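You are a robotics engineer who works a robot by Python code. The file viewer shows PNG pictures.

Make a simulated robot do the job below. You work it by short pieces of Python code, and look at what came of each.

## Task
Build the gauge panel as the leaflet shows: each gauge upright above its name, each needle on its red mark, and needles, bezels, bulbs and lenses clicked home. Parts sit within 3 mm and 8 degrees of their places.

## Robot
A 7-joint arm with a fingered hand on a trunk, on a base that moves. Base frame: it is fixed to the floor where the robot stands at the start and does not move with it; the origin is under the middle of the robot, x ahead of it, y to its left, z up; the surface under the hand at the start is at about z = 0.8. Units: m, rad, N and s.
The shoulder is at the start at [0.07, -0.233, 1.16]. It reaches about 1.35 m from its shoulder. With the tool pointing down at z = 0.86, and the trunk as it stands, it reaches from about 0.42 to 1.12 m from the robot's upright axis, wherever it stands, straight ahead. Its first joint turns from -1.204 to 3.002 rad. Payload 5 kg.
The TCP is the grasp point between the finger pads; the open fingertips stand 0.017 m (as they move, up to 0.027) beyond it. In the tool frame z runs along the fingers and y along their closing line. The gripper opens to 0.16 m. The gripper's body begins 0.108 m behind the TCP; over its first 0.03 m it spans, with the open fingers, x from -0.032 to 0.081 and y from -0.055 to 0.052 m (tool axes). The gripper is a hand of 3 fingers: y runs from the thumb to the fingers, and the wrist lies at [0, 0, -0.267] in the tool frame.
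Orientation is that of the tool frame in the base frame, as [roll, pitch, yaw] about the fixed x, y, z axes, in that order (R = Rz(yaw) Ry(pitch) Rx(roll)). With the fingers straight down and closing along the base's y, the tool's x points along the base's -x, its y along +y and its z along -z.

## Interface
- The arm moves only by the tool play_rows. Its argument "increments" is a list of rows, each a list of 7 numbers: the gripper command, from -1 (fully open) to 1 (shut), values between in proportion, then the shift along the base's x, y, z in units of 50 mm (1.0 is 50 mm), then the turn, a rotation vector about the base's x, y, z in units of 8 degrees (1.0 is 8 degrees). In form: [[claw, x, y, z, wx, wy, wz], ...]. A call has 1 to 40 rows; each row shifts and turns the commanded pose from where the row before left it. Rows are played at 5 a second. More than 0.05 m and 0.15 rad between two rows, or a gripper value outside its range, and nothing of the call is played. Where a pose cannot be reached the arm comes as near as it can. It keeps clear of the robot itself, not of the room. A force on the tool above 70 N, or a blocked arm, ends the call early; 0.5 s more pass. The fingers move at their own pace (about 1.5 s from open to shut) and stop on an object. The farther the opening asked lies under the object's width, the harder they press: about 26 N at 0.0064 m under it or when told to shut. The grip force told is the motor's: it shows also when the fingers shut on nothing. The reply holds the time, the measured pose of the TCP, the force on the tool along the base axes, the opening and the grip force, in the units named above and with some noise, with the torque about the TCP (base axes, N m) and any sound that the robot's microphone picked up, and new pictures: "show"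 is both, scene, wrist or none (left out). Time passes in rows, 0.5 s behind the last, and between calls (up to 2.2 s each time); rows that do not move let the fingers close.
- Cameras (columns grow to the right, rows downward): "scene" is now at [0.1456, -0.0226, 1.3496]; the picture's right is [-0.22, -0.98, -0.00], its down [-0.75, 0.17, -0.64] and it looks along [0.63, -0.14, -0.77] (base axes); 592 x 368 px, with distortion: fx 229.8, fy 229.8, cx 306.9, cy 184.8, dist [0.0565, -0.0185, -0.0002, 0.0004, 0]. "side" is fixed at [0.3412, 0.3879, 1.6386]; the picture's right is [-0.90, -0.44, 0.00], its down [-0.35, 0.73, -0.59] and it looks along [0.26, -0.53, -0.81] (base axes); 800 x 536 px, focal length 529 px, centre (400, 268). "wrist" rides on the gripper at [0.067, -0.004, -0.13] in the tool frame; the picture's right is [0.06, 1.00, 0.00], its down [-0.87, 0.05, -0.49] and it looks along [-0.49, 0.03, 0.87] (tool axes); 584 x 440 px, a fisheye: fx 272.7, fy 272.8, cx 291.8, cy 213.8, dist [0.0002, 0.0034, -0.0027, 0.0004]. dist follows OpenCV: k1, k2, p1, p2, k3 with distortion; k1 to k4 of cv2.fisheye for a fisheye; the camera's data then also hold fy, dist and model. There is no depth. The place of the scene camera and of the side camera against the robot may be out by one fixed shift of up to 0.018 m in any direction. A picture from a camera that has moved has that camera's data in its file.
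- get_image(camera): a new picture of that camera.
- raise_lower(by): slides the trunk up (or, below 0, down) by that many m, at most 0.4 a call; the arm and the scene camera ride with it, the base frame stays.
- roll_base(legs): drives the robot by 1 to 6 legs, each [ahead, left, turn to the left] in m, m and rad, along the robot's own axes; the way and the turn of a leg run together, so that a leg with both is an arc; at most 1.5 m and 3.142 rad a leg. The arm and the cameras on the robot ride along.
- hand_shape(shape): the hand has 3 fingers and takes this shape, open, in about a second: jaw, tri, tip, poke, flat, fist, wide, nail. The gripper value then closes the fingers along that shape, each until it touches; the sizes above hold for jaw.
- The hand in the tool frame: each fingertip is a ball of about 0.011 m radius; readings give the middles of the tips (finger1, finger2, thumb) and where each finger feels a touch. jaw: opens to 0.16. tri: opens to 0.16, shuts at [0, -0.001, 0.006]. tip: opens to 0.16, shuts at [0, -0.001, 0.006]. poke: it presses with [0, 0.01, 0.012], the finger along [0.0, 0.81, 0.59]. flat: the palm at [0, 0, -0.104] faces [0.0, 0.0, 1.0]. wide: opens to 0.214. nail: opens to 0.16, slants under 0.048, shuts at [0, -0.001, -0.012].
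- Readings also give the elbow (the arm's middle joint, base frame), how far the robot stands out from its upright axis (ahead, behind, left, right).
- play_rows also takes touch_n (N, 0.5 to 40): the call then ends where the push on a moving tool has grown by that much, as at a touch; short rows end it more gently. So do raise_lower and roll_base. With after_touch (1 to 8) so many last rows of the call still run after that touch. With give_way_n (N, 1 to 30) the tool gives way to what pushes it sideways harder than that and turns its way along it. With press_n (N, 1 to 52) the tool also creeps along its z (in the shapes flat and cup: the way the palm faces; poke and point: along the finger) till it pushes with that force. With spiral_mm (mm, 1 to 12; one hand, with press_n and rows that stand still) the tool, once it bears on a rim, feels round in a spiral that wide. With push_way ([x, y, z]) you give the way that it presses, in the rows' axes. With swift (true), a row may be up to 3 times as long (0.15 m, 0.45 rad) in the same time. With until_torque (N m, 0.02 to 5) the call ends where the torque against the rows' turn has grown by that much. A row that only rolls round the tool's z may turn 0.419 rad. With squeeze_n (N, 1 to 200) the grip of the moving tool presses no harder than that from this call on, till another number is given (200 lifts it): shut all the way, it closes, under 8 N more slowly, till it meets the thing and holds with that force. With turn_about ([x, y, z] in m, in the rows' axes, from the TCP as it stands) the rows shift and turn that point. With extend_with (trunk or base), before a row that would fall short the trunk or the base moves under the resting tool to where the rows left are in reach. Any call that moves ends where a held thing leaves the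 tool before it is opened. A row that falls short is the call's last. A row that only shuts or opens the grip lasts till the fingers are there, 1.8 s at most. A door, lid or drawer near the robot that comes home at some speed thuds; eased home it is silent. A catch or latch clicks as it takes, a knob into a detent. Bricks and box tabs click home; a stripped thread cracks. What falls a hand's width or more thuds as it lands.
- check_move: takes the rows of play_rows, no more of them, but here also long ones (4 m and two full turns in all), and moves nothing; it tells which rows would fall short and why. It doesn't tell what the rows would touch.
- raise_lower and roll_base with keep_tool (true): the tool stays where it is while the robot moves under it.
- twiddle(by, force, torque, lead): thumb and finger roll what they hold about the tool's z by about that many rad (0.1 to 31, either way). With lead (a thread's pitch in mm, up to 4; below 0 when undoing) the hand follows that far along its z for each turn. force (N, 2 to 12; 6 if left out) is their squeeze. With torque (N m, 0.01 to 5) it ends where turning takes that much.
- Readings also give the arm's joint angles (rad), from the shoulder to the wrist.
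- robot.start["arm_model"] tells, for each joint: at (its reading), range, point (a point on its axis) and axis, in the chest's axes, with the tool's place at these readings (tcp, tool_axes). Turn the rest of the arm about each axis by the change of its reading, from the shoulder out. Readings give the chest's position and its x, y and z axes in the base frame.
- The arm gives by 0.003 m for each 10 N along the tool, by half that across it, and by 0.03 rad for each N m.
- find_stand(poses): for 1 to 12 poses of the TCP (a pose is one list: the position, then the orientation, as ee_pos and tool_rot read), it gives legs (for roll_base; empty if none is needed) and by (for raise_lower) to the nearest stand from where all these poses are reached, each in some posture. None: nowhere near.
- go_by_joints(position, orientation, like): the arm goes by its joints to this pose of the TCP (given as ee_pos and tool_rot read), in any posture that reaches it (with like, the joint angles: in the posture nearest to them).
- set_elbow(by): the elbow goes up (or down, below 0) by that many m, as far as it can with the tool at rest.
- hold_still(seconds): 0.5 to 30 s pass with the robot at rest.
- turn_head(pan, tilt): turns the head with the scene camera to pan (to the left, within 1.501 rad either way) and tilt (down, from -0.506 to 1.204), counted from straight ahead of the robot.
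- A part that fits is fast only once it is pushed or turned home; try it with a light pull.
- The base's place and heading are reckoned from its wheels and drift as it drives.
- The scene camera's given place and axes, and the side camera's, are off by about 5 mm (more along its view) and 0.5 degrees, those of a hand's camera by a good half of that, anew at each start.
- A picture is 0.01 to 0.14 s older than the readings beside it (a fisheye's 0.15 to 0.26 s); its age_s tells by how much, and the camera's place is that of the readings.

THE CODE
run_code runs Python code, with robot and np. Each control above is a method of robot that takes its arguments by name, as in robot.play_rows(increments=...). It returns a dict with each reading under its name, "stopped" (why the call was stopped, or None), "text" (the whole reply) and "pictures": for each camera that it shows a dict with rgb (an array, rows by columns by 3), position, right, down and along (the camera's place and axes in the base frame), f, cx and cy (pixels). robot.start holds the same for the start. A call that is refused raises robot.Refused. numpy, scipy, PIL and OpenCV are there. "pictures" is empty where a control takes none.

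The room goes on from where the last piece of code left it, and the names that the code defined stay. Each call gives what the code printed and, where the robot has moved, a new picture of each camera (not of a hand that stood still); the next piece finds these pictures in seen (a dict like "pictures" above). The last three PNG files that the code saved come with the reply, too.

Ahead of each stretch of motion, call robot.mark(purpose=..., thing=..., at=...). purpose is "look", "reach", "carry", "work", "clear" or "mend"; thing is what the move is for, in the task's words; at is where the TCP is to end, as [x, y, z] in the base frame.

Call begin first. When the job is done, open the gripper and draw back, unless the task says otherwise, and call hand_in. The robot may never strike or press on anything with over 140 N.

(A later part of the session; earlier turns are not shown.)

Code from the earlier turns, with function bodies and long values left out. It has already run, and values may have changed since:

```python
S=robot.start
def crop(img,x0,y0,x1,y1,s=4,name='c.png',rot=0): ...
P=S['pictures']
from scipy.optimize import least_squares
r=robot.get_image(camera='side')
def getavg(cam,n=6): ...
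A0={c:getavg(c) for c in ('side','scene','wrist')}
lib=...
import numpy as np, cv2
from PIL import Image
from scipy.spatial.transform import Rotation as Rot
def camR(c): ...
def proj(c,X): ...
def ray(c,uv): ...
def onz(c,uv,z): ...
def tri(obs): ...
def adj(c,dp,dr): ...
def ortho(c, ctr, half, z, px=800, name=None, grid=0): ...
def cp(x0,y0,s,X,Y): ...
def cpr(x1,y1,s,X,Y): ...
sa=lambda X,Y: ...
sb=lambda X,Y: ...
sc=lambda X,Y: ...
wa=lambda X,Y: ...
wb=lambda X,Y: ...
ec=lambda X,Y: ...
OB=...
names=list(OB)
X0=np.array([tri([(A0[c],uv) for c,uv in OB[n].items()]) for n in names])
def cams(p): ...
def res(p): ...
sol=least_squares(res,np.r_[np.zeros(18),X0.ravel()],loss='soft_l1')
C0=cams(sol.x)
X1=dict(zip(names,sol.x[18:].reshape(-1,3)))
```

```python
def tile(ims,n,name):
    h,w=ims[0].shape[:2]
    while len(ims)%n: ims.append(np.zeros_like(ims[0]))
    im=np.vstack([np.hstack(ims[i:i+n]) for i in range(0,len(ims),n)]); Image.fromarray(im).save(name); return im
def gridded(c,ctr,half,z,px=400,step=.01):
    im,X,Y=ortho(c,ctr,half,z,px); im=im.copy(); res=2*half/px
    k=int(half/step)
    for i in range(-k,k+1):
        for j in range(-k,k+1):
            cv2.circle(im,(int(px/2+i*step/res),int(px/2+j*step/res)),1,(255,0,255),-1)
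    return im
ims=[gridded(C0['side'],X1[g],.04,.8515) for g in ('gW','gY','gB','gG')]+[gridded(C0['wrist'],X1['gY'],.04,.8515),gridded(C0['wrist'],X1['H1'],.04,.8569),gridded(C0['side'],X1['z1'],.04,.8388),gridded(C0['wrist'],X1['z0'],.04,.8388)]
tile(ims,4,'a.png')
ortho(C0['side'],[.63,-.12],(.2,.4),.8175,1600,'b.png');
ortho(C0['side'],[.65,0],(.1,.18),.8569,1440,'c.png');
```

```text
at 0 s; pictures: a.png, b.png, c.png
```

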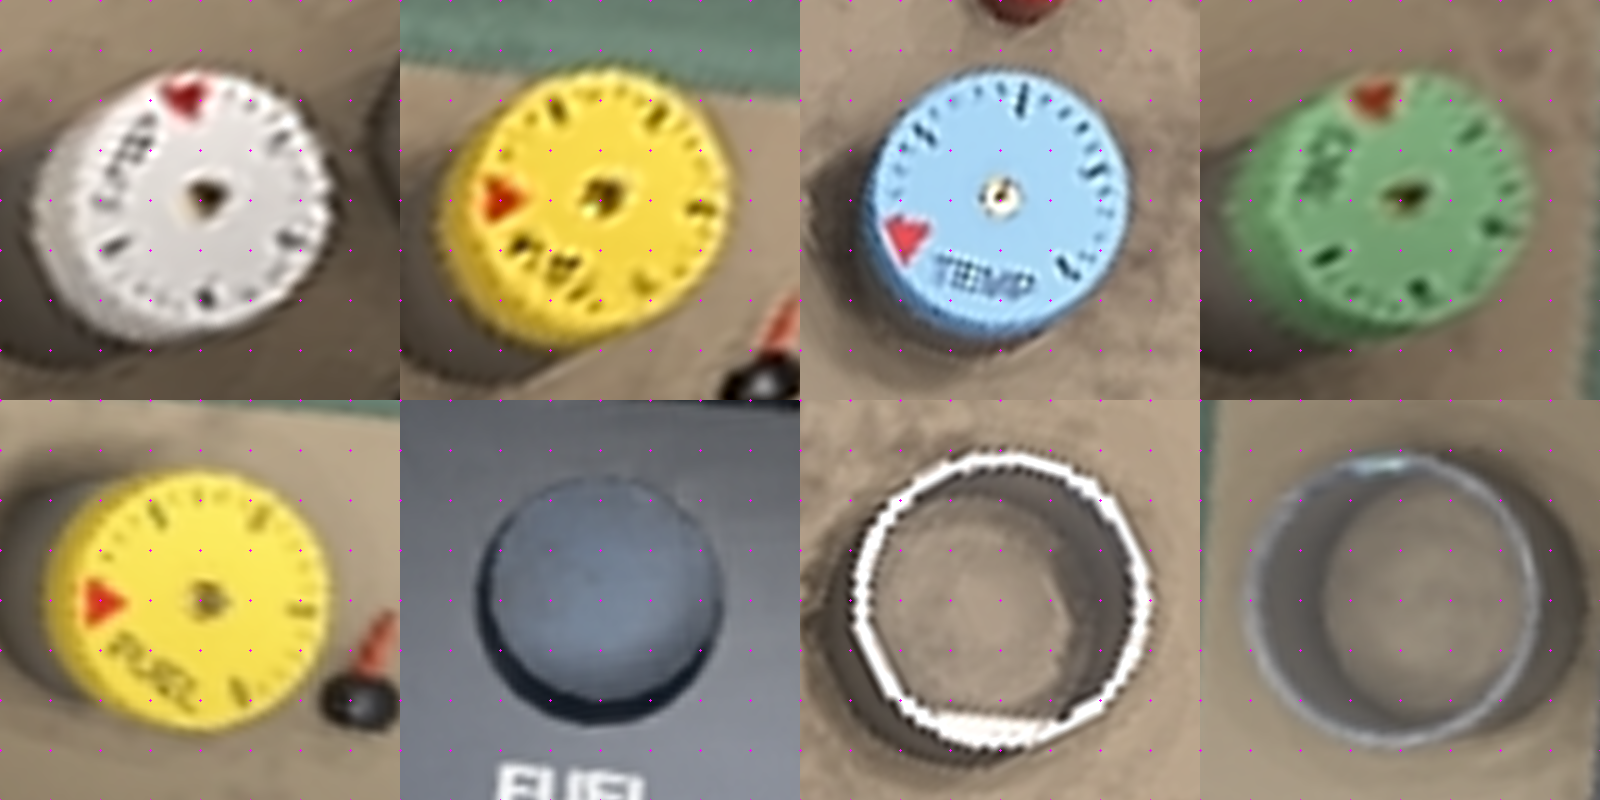

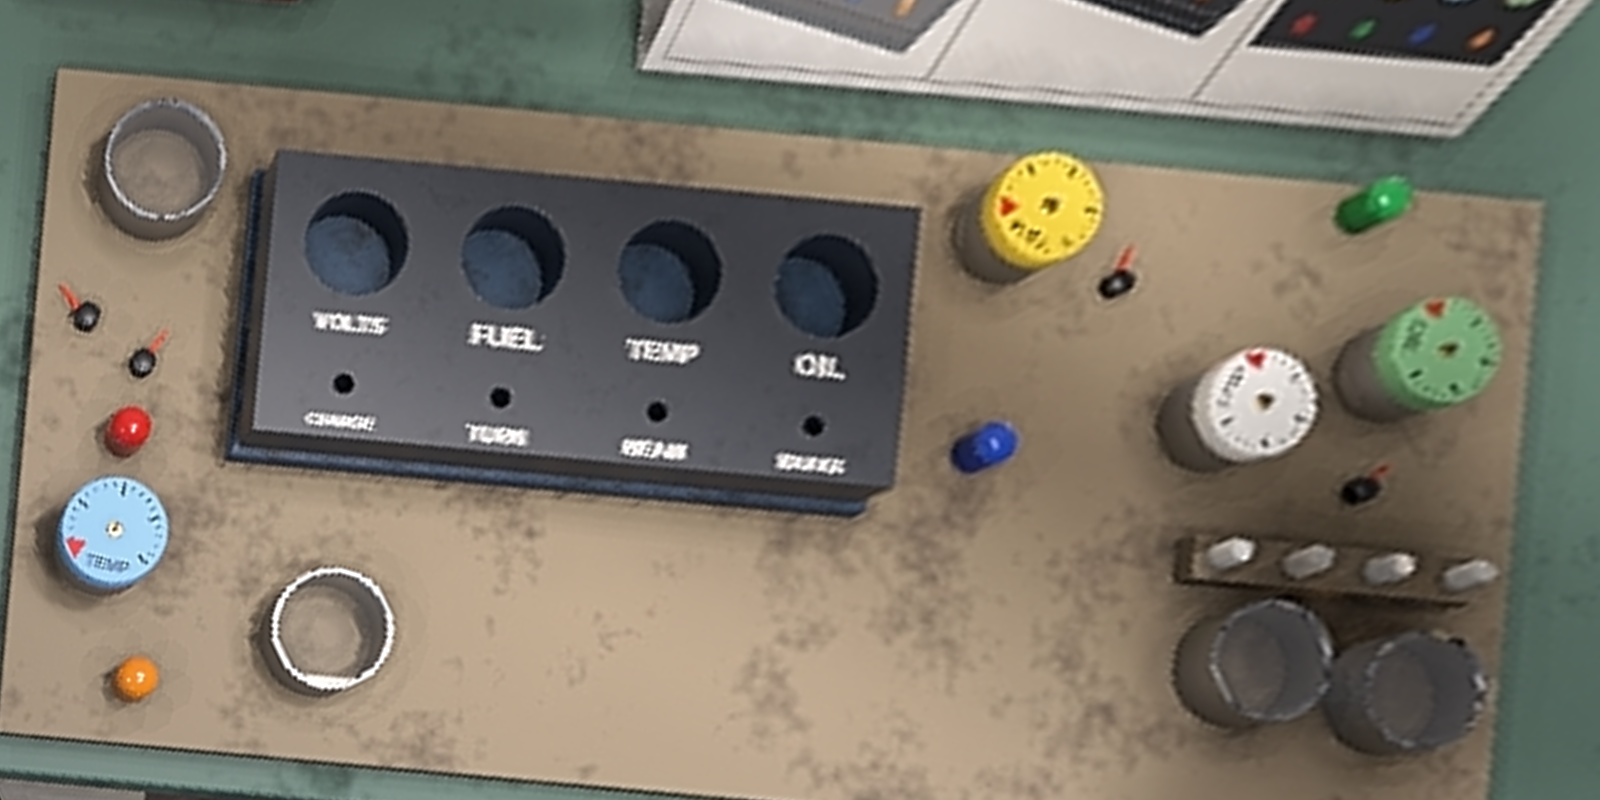

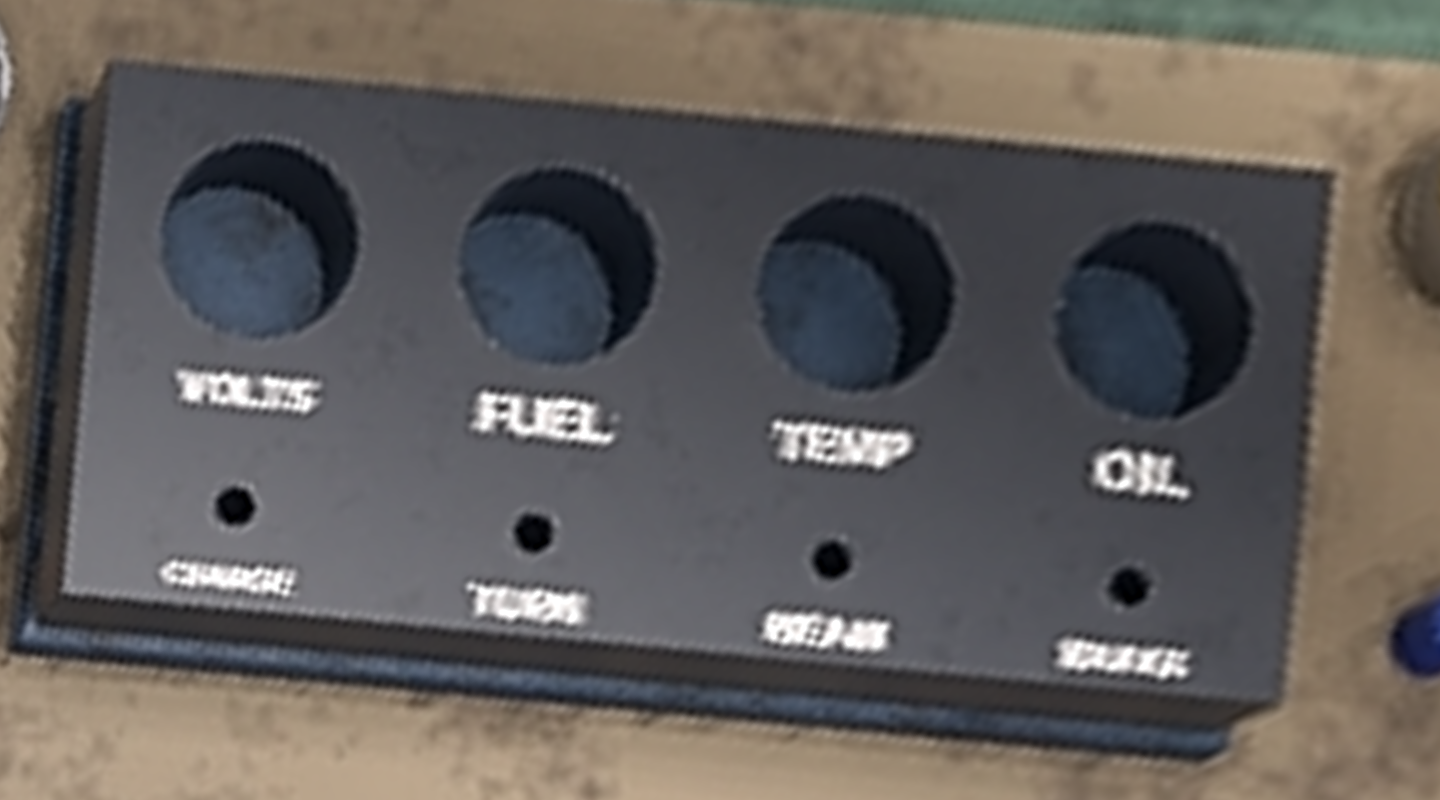

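```python
la=lambda X,Y:cp(190,10,5,X,Y); lb=lambda X,Y:cp(255,30,8,X,Y); lc=lambda X,Y:cpr(250,370,4,X,Y)
print('TR',tri([(C0['side'],la(673,60)),(C0['scene'],lb(1057,74))]))
print('BR',tri([(C0['side'],la(995,685)),(C0['scene'],lb(1020,820)),(C0['wrist'],lc(862,998))]))
print('BL',tri([(C0['side'],la(430,1315)),(C0['scene'],lb(133,905)),(C0['wrist'],lc(47,988))]))
print('TL',tri([(C0['side'],la(55,810)),(C0['wrist'],lc(257,40))]))
def Rt(psi): return Rot.from_euler('z',psi,degrees=True)*Rot.from_matrix(np.diag([-1.,1,-1]))
def chk(seq,p0=S['ee_pos'],psi0=0):
    rows=[];p=np.array(p0);a=psi0
    for q,b in seq:
        rows.append([-1,*((np.array(q)-p)/.05),0,0,(b-a)/8]);p=np.array(q);a=b
    return robot.check_move(increments=[[float(v) for v in r] for r in rows])
r=chk([([.71,-.218,.93],0),([.71,-.218,.86],0),([.683,.041,.9],25),([.617,-.32,.87],-45),([.69,.115,.88],63),([.641,-.409,.87],-30),([.67,-.108,.88],72),([.555,.229,.87],30),([.676,-.033,.88],36)])
print(r['text'])
r=chk([([.686,-.275,.83],-15),([.69,.115,.88],117),([.583,-.396,.83],-40),([.67,-.108,.88],117),([.48,-.41,.84],-80),([.4885,.214,.84],0),([.738,.2,.84],-60),([.538,-.437,.85],90)])
print(r['text'])
```

```text
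TR [ 0.9102 -0.4671  1.0675]
BR [ 0.7663 -0.4576  0.8095]
BL [ 0.7991 -0.0445  0.8109]
TL [0.8099 0.0069 1.1313]
every row is in reach
fingertips at the last pose, as now bent (base frame): [[0.609, 0.032, 0.874], [0.633, 0.05, 0.874], [0.728, -0.106, 0.876]]
every row is in reach
fingertips at the last pose, as now bent (base frame): [[0.446, -0.451, 0.844], [0.446, -0.421, 0.844], [0.628, -0.436, 0.846]]
at 0 s; pictures: scene, wrist, side
```

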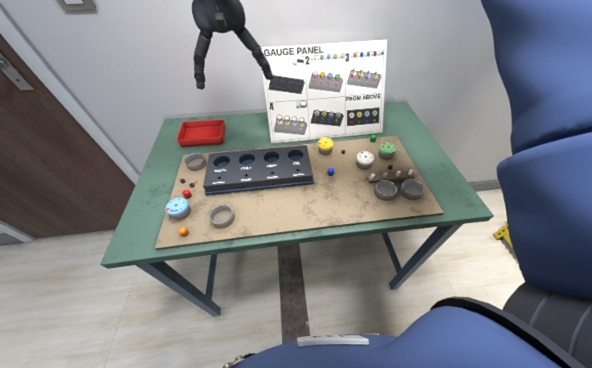

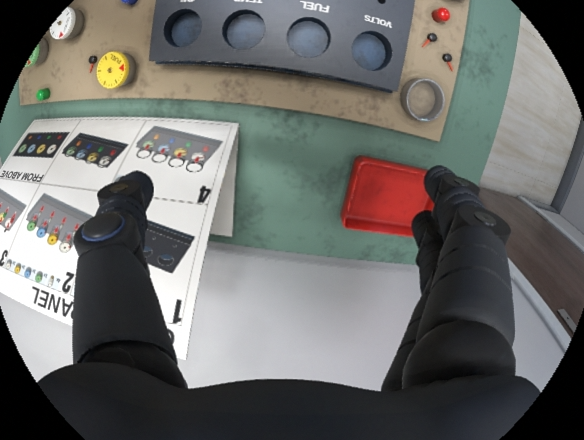

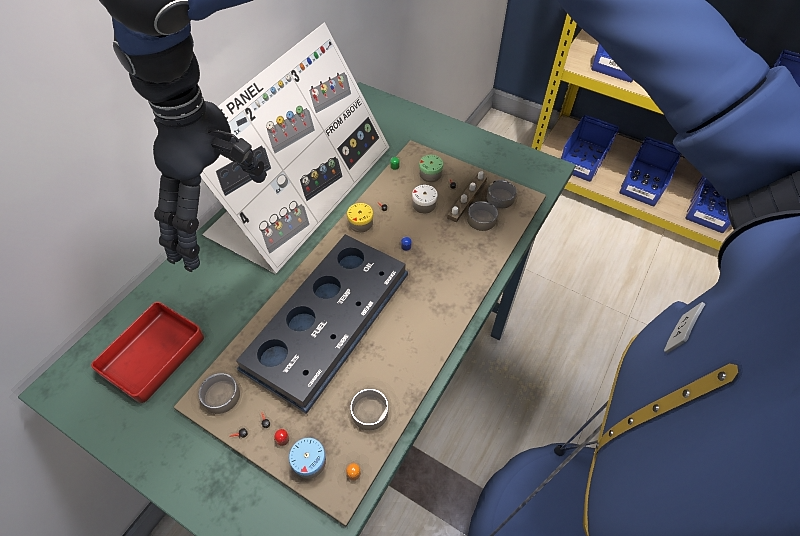

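```python
lib2='''
from scipy.interpolate import PchipInterpolator
LOG=[]; VIEWS=[]
class St: pass
st=St(); st.r=robot.start; st.g=-1.0
def Rt(psi): return Rot.from_euler('z',psi,degrees=True)*Rot.from_matrix(np.diag([-1.,1,-1]))
def Rm(r): return Rot.from_euler('xyz',r['tool_rot'])
def psi_of(R):
    x=-R.as_matrix()[:,0]; a=np.degrees(np.arctan2(x[1],x[0])); return a+360 if a<-115 else a
def G(gap): return float(np.clip(1-gap/.08,-1,1))
def brief(r):
    R=Rm(r); z=R.as_matrix()[:,2]
    print('t',r.get('time'),'pos',r['ee_pos'],'psi %.2f tilt %s'%(psi_of(R),np.round(np.degrees(z[:2]),2)),'F',r['wrist_force'],'M',r['moment'],'gap',r['finger_gap'],'grip',r['finger_force'],'stop',r['stopped'])
    known=('time','ee_pos','tool_rot','wrist_force','moment','finger_gap','finger_force','shape','elbow','trunk travel','robot x','stands out','chest','head pan')
    for l in r['text'].split('\\n'):
        if not l.startswith(known): print('   ',l)
def play(rows,quiet=False,**kw):
    rows=[[float(v) for v in r] for r in rows]
    r=robot.play_rows(increments=rows,**kw); st.r=r; st.g=rows[-1][0]; LOG.append((rows,kw,{k:v for k,v in r.items() if k!='pictures'}))
    if not quiet: brief(r)
    return r
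def bez(pts,rad):
    # polyline with rounded corners, densely sampled; returns points and the waypoint parameter
    pts=[np.array(p,float) for p in pts]; out=[pts[0]]
    for i in range(1,len(pts)-1):
        a,b,c=pts[i-1],pts[i],pts[i+1]; la=np.linalg.norm(b-a);lc=np.linalg.norm(c-b)
        if la<1e-6 or lc<1e-6: continue
        ri=rad[i-1] if not np.isscalar(rad) else rad
        ra=min(ri,la*(.999 if i==1 else .5)); rc=min(2*ri,lc*(.999 if i==len(pts)-2 else .5))
        if la>lc: ra=min(2*ri,la*(.999 if i==1 else .5)); rc=min(ri,lc*(.999 if i==len(pts)-2 else .5))
        p=b+(a-b)/la*ra;q=b+(c-b)/lc*rc
        out+=list(np.linspace(out[-1],p,30)[1:])
        for t in np.linspace(0,1,30)[1:]: out.append((1-t)**2*p+2*t*(1-t)*b+t*t*q)
    out+=list(np.linspace(out[-1],pts[-1],30)[1:])
    return np.array(out)
def plan(pts,psi=None,gap=None,rad=.03,v=.042,w=7.8,a=.012,turn=(0,1),gwin=(0,1),p0=None,R0=None,g0=None,Rend=None):
    p0=np.array(st.r['ee_pos'] if p0 is None else p0,float); R0=Rm(st.r) if R0 is None else R0; g0=st.g if g0 is None else g0
    g1=g0 if gap is None else G(gap); psi0=psi_of(R0); psi1=psi0 if psi is None else psi
    Pp=bez([p0]+list(pts),rad); s=np.r_[0,np.cumsum(np.linalg.norm(np.diff(Pp,axis=0),axis=1))]; L=max(s[-1],1e-9); s=s+np.arange(len(s))*1e-12
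    N=600; u=np.linspace(0,L,N+1); Q=np.stack([np.interp(u,s,Pp[:,k]) for k in range(3)],1)
    def ramp(win):
        a0,a1=win
        if a1<=0: a0,a1=a0/L,1+a1/L     # metres from the start and from the end
        t=np.clip((u/L-a0)/max(a1-a0,1e-6),0,1); return .6*t+.4*t*t*(3-2*t)
    fr=ramp(turn); fg=ramp(gwin); ds=L/N
    vmax=np.minimum(v,w*ds/np.maximum(np.abs(np.diff(fr))*abs(psi1-psi0),1e-12))
    um=(u[1:]+u[:-1])/2; vmax=np.minimum(vmax,np.sqrt(2*a*np.minimum(um,L-um))+1e-4)
    for i in range(1,N): vmax[i]=min(vmax[i],np.sqrt(vmax[i-1]**2+2*a*ds))
    for i in range(N-2,-1,-1): vmax[i]=min(vmax[i],np.sqrt(vmax[i+1]**2+2*a*ds))
    T=np.r_[0,np.cumsum(ds/vmax)]; n=max(1,int(np.ceil(T[-1]))); ts=np.linspace(0,T[-1],n+1)
    Qs=np.stack([np.interp(ts,T,Q[:,k]) for k in range(3)],1); f=np.interp(ts,T,fr); gg=g0+(g1-g0)*np.interp(ts,T,fg)
    E0=(R0*Rt(psi0).inv()).as_rotvec(); E1=np.zeros(3) if Rend is None else np.asarray(Rend)
    if psi is None and Rend is None: E1=E0
    Rs=[Rot.from_rotvec(E0*(1-k)+E1*k)*Rt(psi0+(psi1-psi0)*k) for k in f]
    return [[gg[i+1],*((Qs[i+1]-Qs[i])/.05),*(np.degrees((Rs[i+1]*Rs[i].inv()).as_rotvec())/8)] for i in range(n)]
def look(cam='wrist',n=4,tag=None):
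    ims=[]
    for i in range(n):
        p=robot.get_image(camera=cam)['pictures'][cam]; ims.append(p['rgb'].astype(np.float32))
    o=dict(p); o['rgb']=np.clip(np.mean(ims,0)+.5,0,255).astype(np.uint8); o['r']={k:v for k,v in st.r.items() if k!='pictures'}; o['tag']=tag; o['cam']=cam
    VIEWS.append(o); return o
def big(c,name='a.png',s=2.4,box=None):
    x0,y0,x1,y1=box or (0,0,c['rgb'].shape[1],c['rgb'].shape[0]); crop(c['rgb'],x0,y0,x1,y1,s,name)
def mark(purpose,thing,at): robot.mark(purpose=purpose,thing=thing,at=[round(float(v),4) for v in at])
'''
open('lib2.py','w').write(lib2); exec(lib2)
A0['wrist']['r']={k:v for k,v in S.items() if k!='pictures'}; A0['wrist']['cam']='wrist'; A0['wrist']['tag']='start'; VIEWS.append(A0['wrist'])
tgt=np.array([.7102,-.2184,.905])
rows=plan([tgt+[0,0,.04],tgt],psi=35,gap=.078,turn=(0,.85),gwin=(0,.8))
print(np.array(rows))
mark('reach','FUEL gauge',[.7102,-.2184,.858])
r=play(rows); print(r['text'])
w=look(tag='hoverY'); print(w['position'],w['along'],w['right']); big(w)
```

```text
[[-0.9819 -0.0421 -0.1217 -0.0541  0.0001 -0.0003  0.0724]
 [-0.9259 -0.111  -0.3206 -0.1426  0.0002 -0.0009  0.2224]
 [-0.8133 -0.1802 -0.5203 -0.2314  0.0004 -0.0017  0.4442]
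 [-0.6346 -0.2399 -0.6925 -0.3081  0.0004 -0.0026  0.7061]
 [-0.4346 -0.2477 -0.7151 -0.3181  0.0002 -0.0029  0.7986]
 [-0.2402 -0.2477 -0.7151 -0.3181 -0.0001 -0.0028  0.7931]
 [-0.0732 -0.2477 -0.7151 -0.3181 -0.0004 -0.0024  0.7106]
 [ 0.025  -0.2302 -0.6646 -0.367  -0.0004 -0.0018  0.5369]
 [ 0.025  -0.132  -0.3812 -0.4322 -0.0001 -0.0003  0.0865]
 [ 0.025  -0.0235 -0.0678 -0.3566  0.      0.      0.    ]
 [ 0.025   0.      0.     -0.1397  0.      0.      0.    ]]
t 3.4 pos [0.7091, -0.2171, 0.9052] psi 34.81 tilt [-0.03 -0.05] F [0.2, 0.1, 0.1] M [0.04, 0.01, -0.01] gap 0.0769 grip 0.0 stop None
    fingertips: [[0.0152, 0.0485, 0.0064], [-0.0149, 0.0489, 0.0065], [0.0001, -0.0507, 0.005]]
    joint angles: [2.206, 0.63, -2.232, 1.986, -1.14, 0.353, 0.658]
    joints allow a turn about the tool's z of: [2.269, -3.665]
time: 3.4
ee_pos: [0.7091, -0.2171, 0.9052]
tool_rot: [3.142, -0.001, -2.534]
wrist_force: [0.2, 0.1, 0.1]
moment: [0.04, 0.01, -0.01]
finger_gap: 0.0769
finger_force: 0.0
shape: jaw
fingertips: [[0.0152, 0.0485, 0.0064], [-0.0149, 0.0489, 0.0065], [0.0001, -0.0507, 0.005]]
joint angles: [2.206, 0.63, -2.232, 1.986, -1.14, 0.353, 0.658]
elbow: [0.4612, -0.5409, 1.4192]
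joints allow a turn about the tool's z of: [2.269, -3.665]
trunk travel left (down, up): [-0.55, 0.39]
robot x, y, heading: [0.0022, -0.0004, 0.004]
stands out: [0.773, 0.28, 0.28, 0.642]
chest position: [0.0055, -0.0046, 1.1582]
chest axes: [[1.0, 0.0, -0.0043], [0.0, 1.0, 0.0038], [0.0043, -0.0038, 1.0]]
head pan, tilt: [-0.218, 0.869]
[ 0.6563 -0.2586  1.0349] [ 0.3852  0.3038 -0.8714] [-0.6202  0.7845 -0.0008]
at 3 s; pictures: scene, wrist, side, a.png
```

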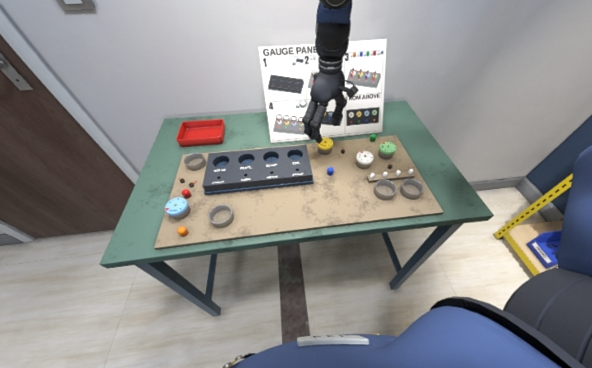

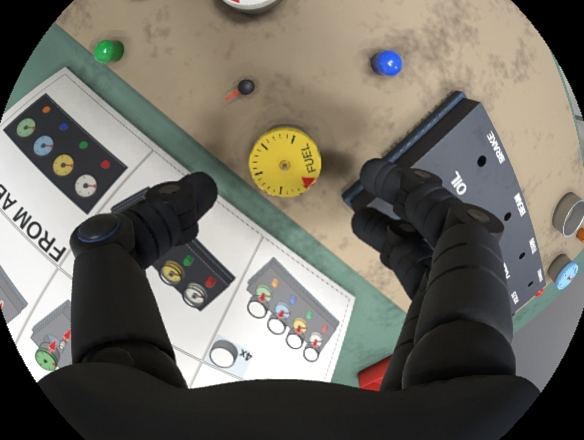

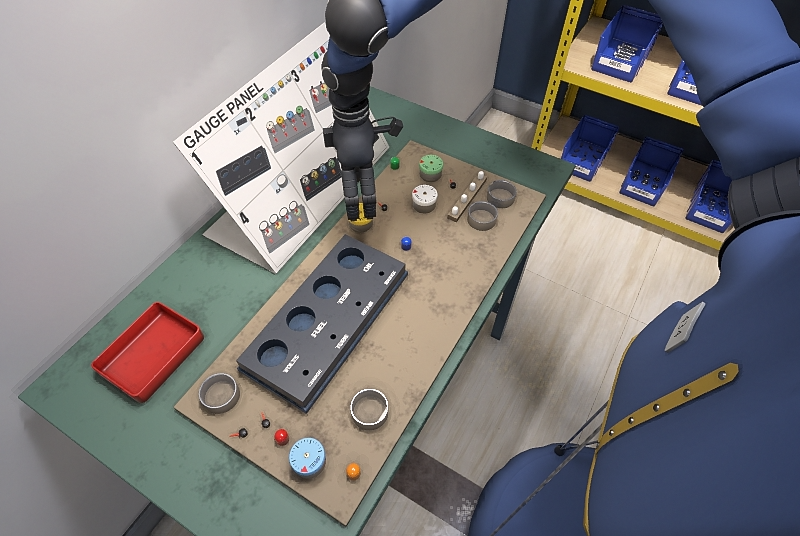

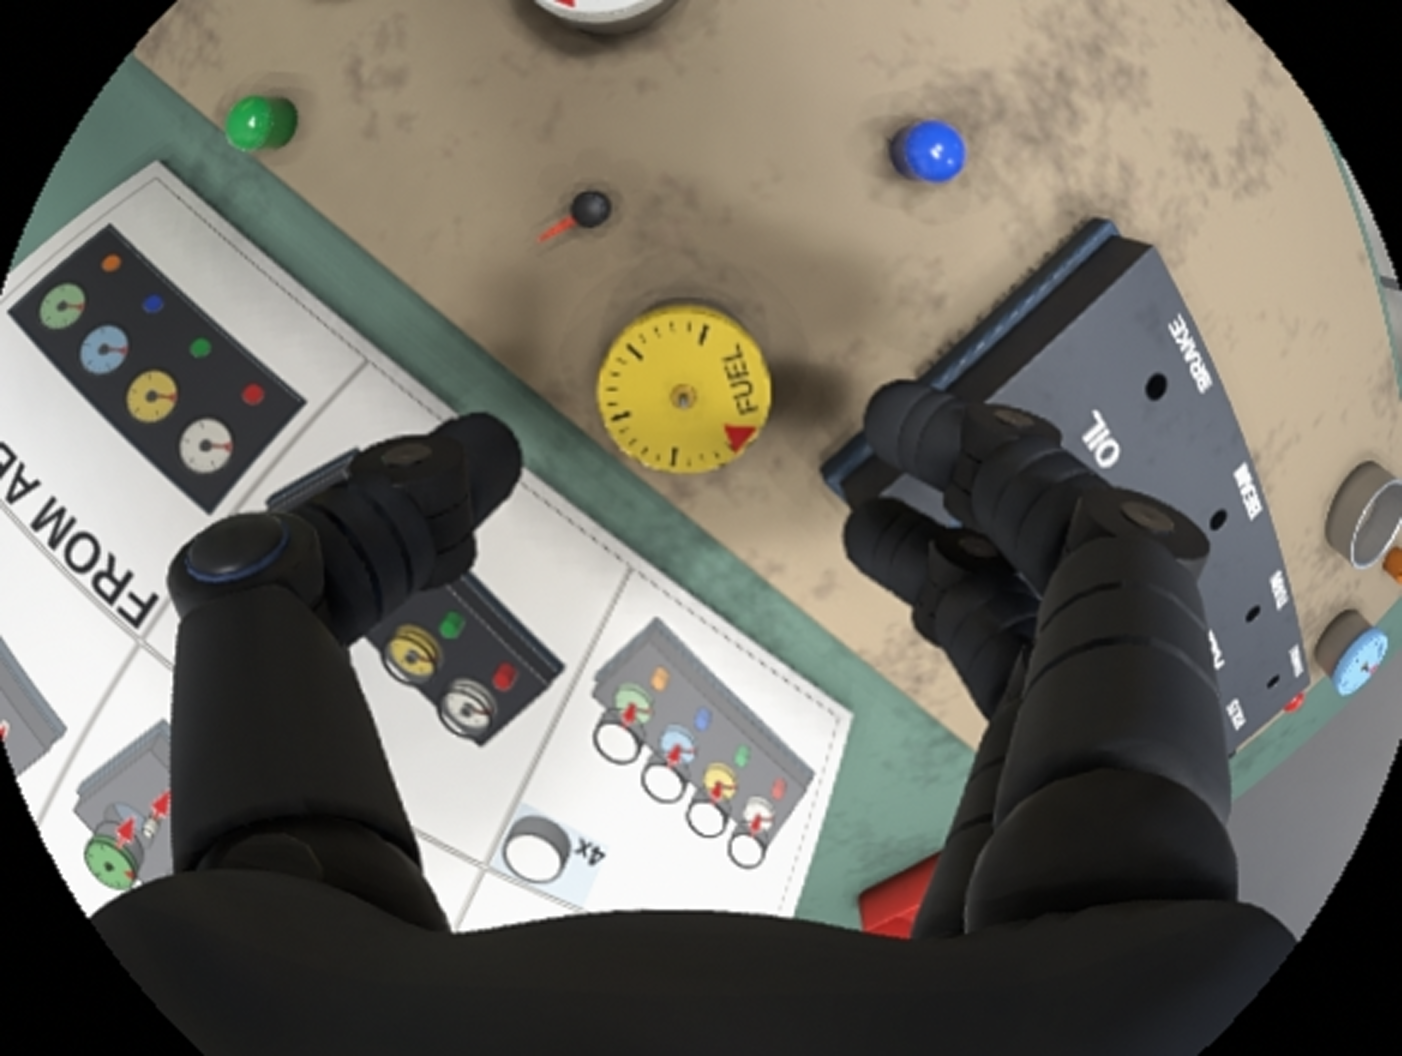

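```python
big(w,'a.png',9,(0,85,135,220))
wc=adj(w,[0,0,0],[0,0,0])
ims=[gridded(wc,X1['gY'],.04,.8515,600),gridded(wc,X1['n1'],.03,.820,600),gridded(wc,X1['lB'],.03,.8175,600),gridded(wc,X1['h3'],.03,.8569,600)]
tile(ims,2,'b.png')
for k in ('gY','n1','lB','lG','h3','h2','h1','h0','pNR'): print(k,proj(wc,X1[k])[0]*2.4+.7)
for v in VIEWS:
    R=Rm(v['r']); print(R.inv().apply(v['position']-v['r']['ee_pos']), R.inv().as_matrix()@camR(v))
s1=look('side',4); crop(s1['rgb'],170,10,420,280,5,'c.png');
```

```text
gY [695.0495 410.0726]
n1 [601.6762 220.8136]
lB [941.2337 165.1482]
lG [266.4791 130.6862]
h3 [1159.497   399.0131]
h2 [1219.4172  527.9208]
h1 [1252.8054  620.127 ]
h0 [1273.0555  685.2548]
pNR [1163.5965  259.9214]
[ 0.0669 -0.0034 -0.1283] [[ 0.0602 -0.8688 -0.4914]
 [ 0.9982  0.0526  0.0293]
 [ 0.0004 -0.4923  0.8704]]
[ 0.0672 -0.004  -0.1296] [[ 0.0614 -0.8692 -0.4906]
 [ 0.9981  0.0536  0.0298]
 [ 0.0004 -0.4915  0.8709]]
at 3 s; pictures: a.png, b.png, c.png
```

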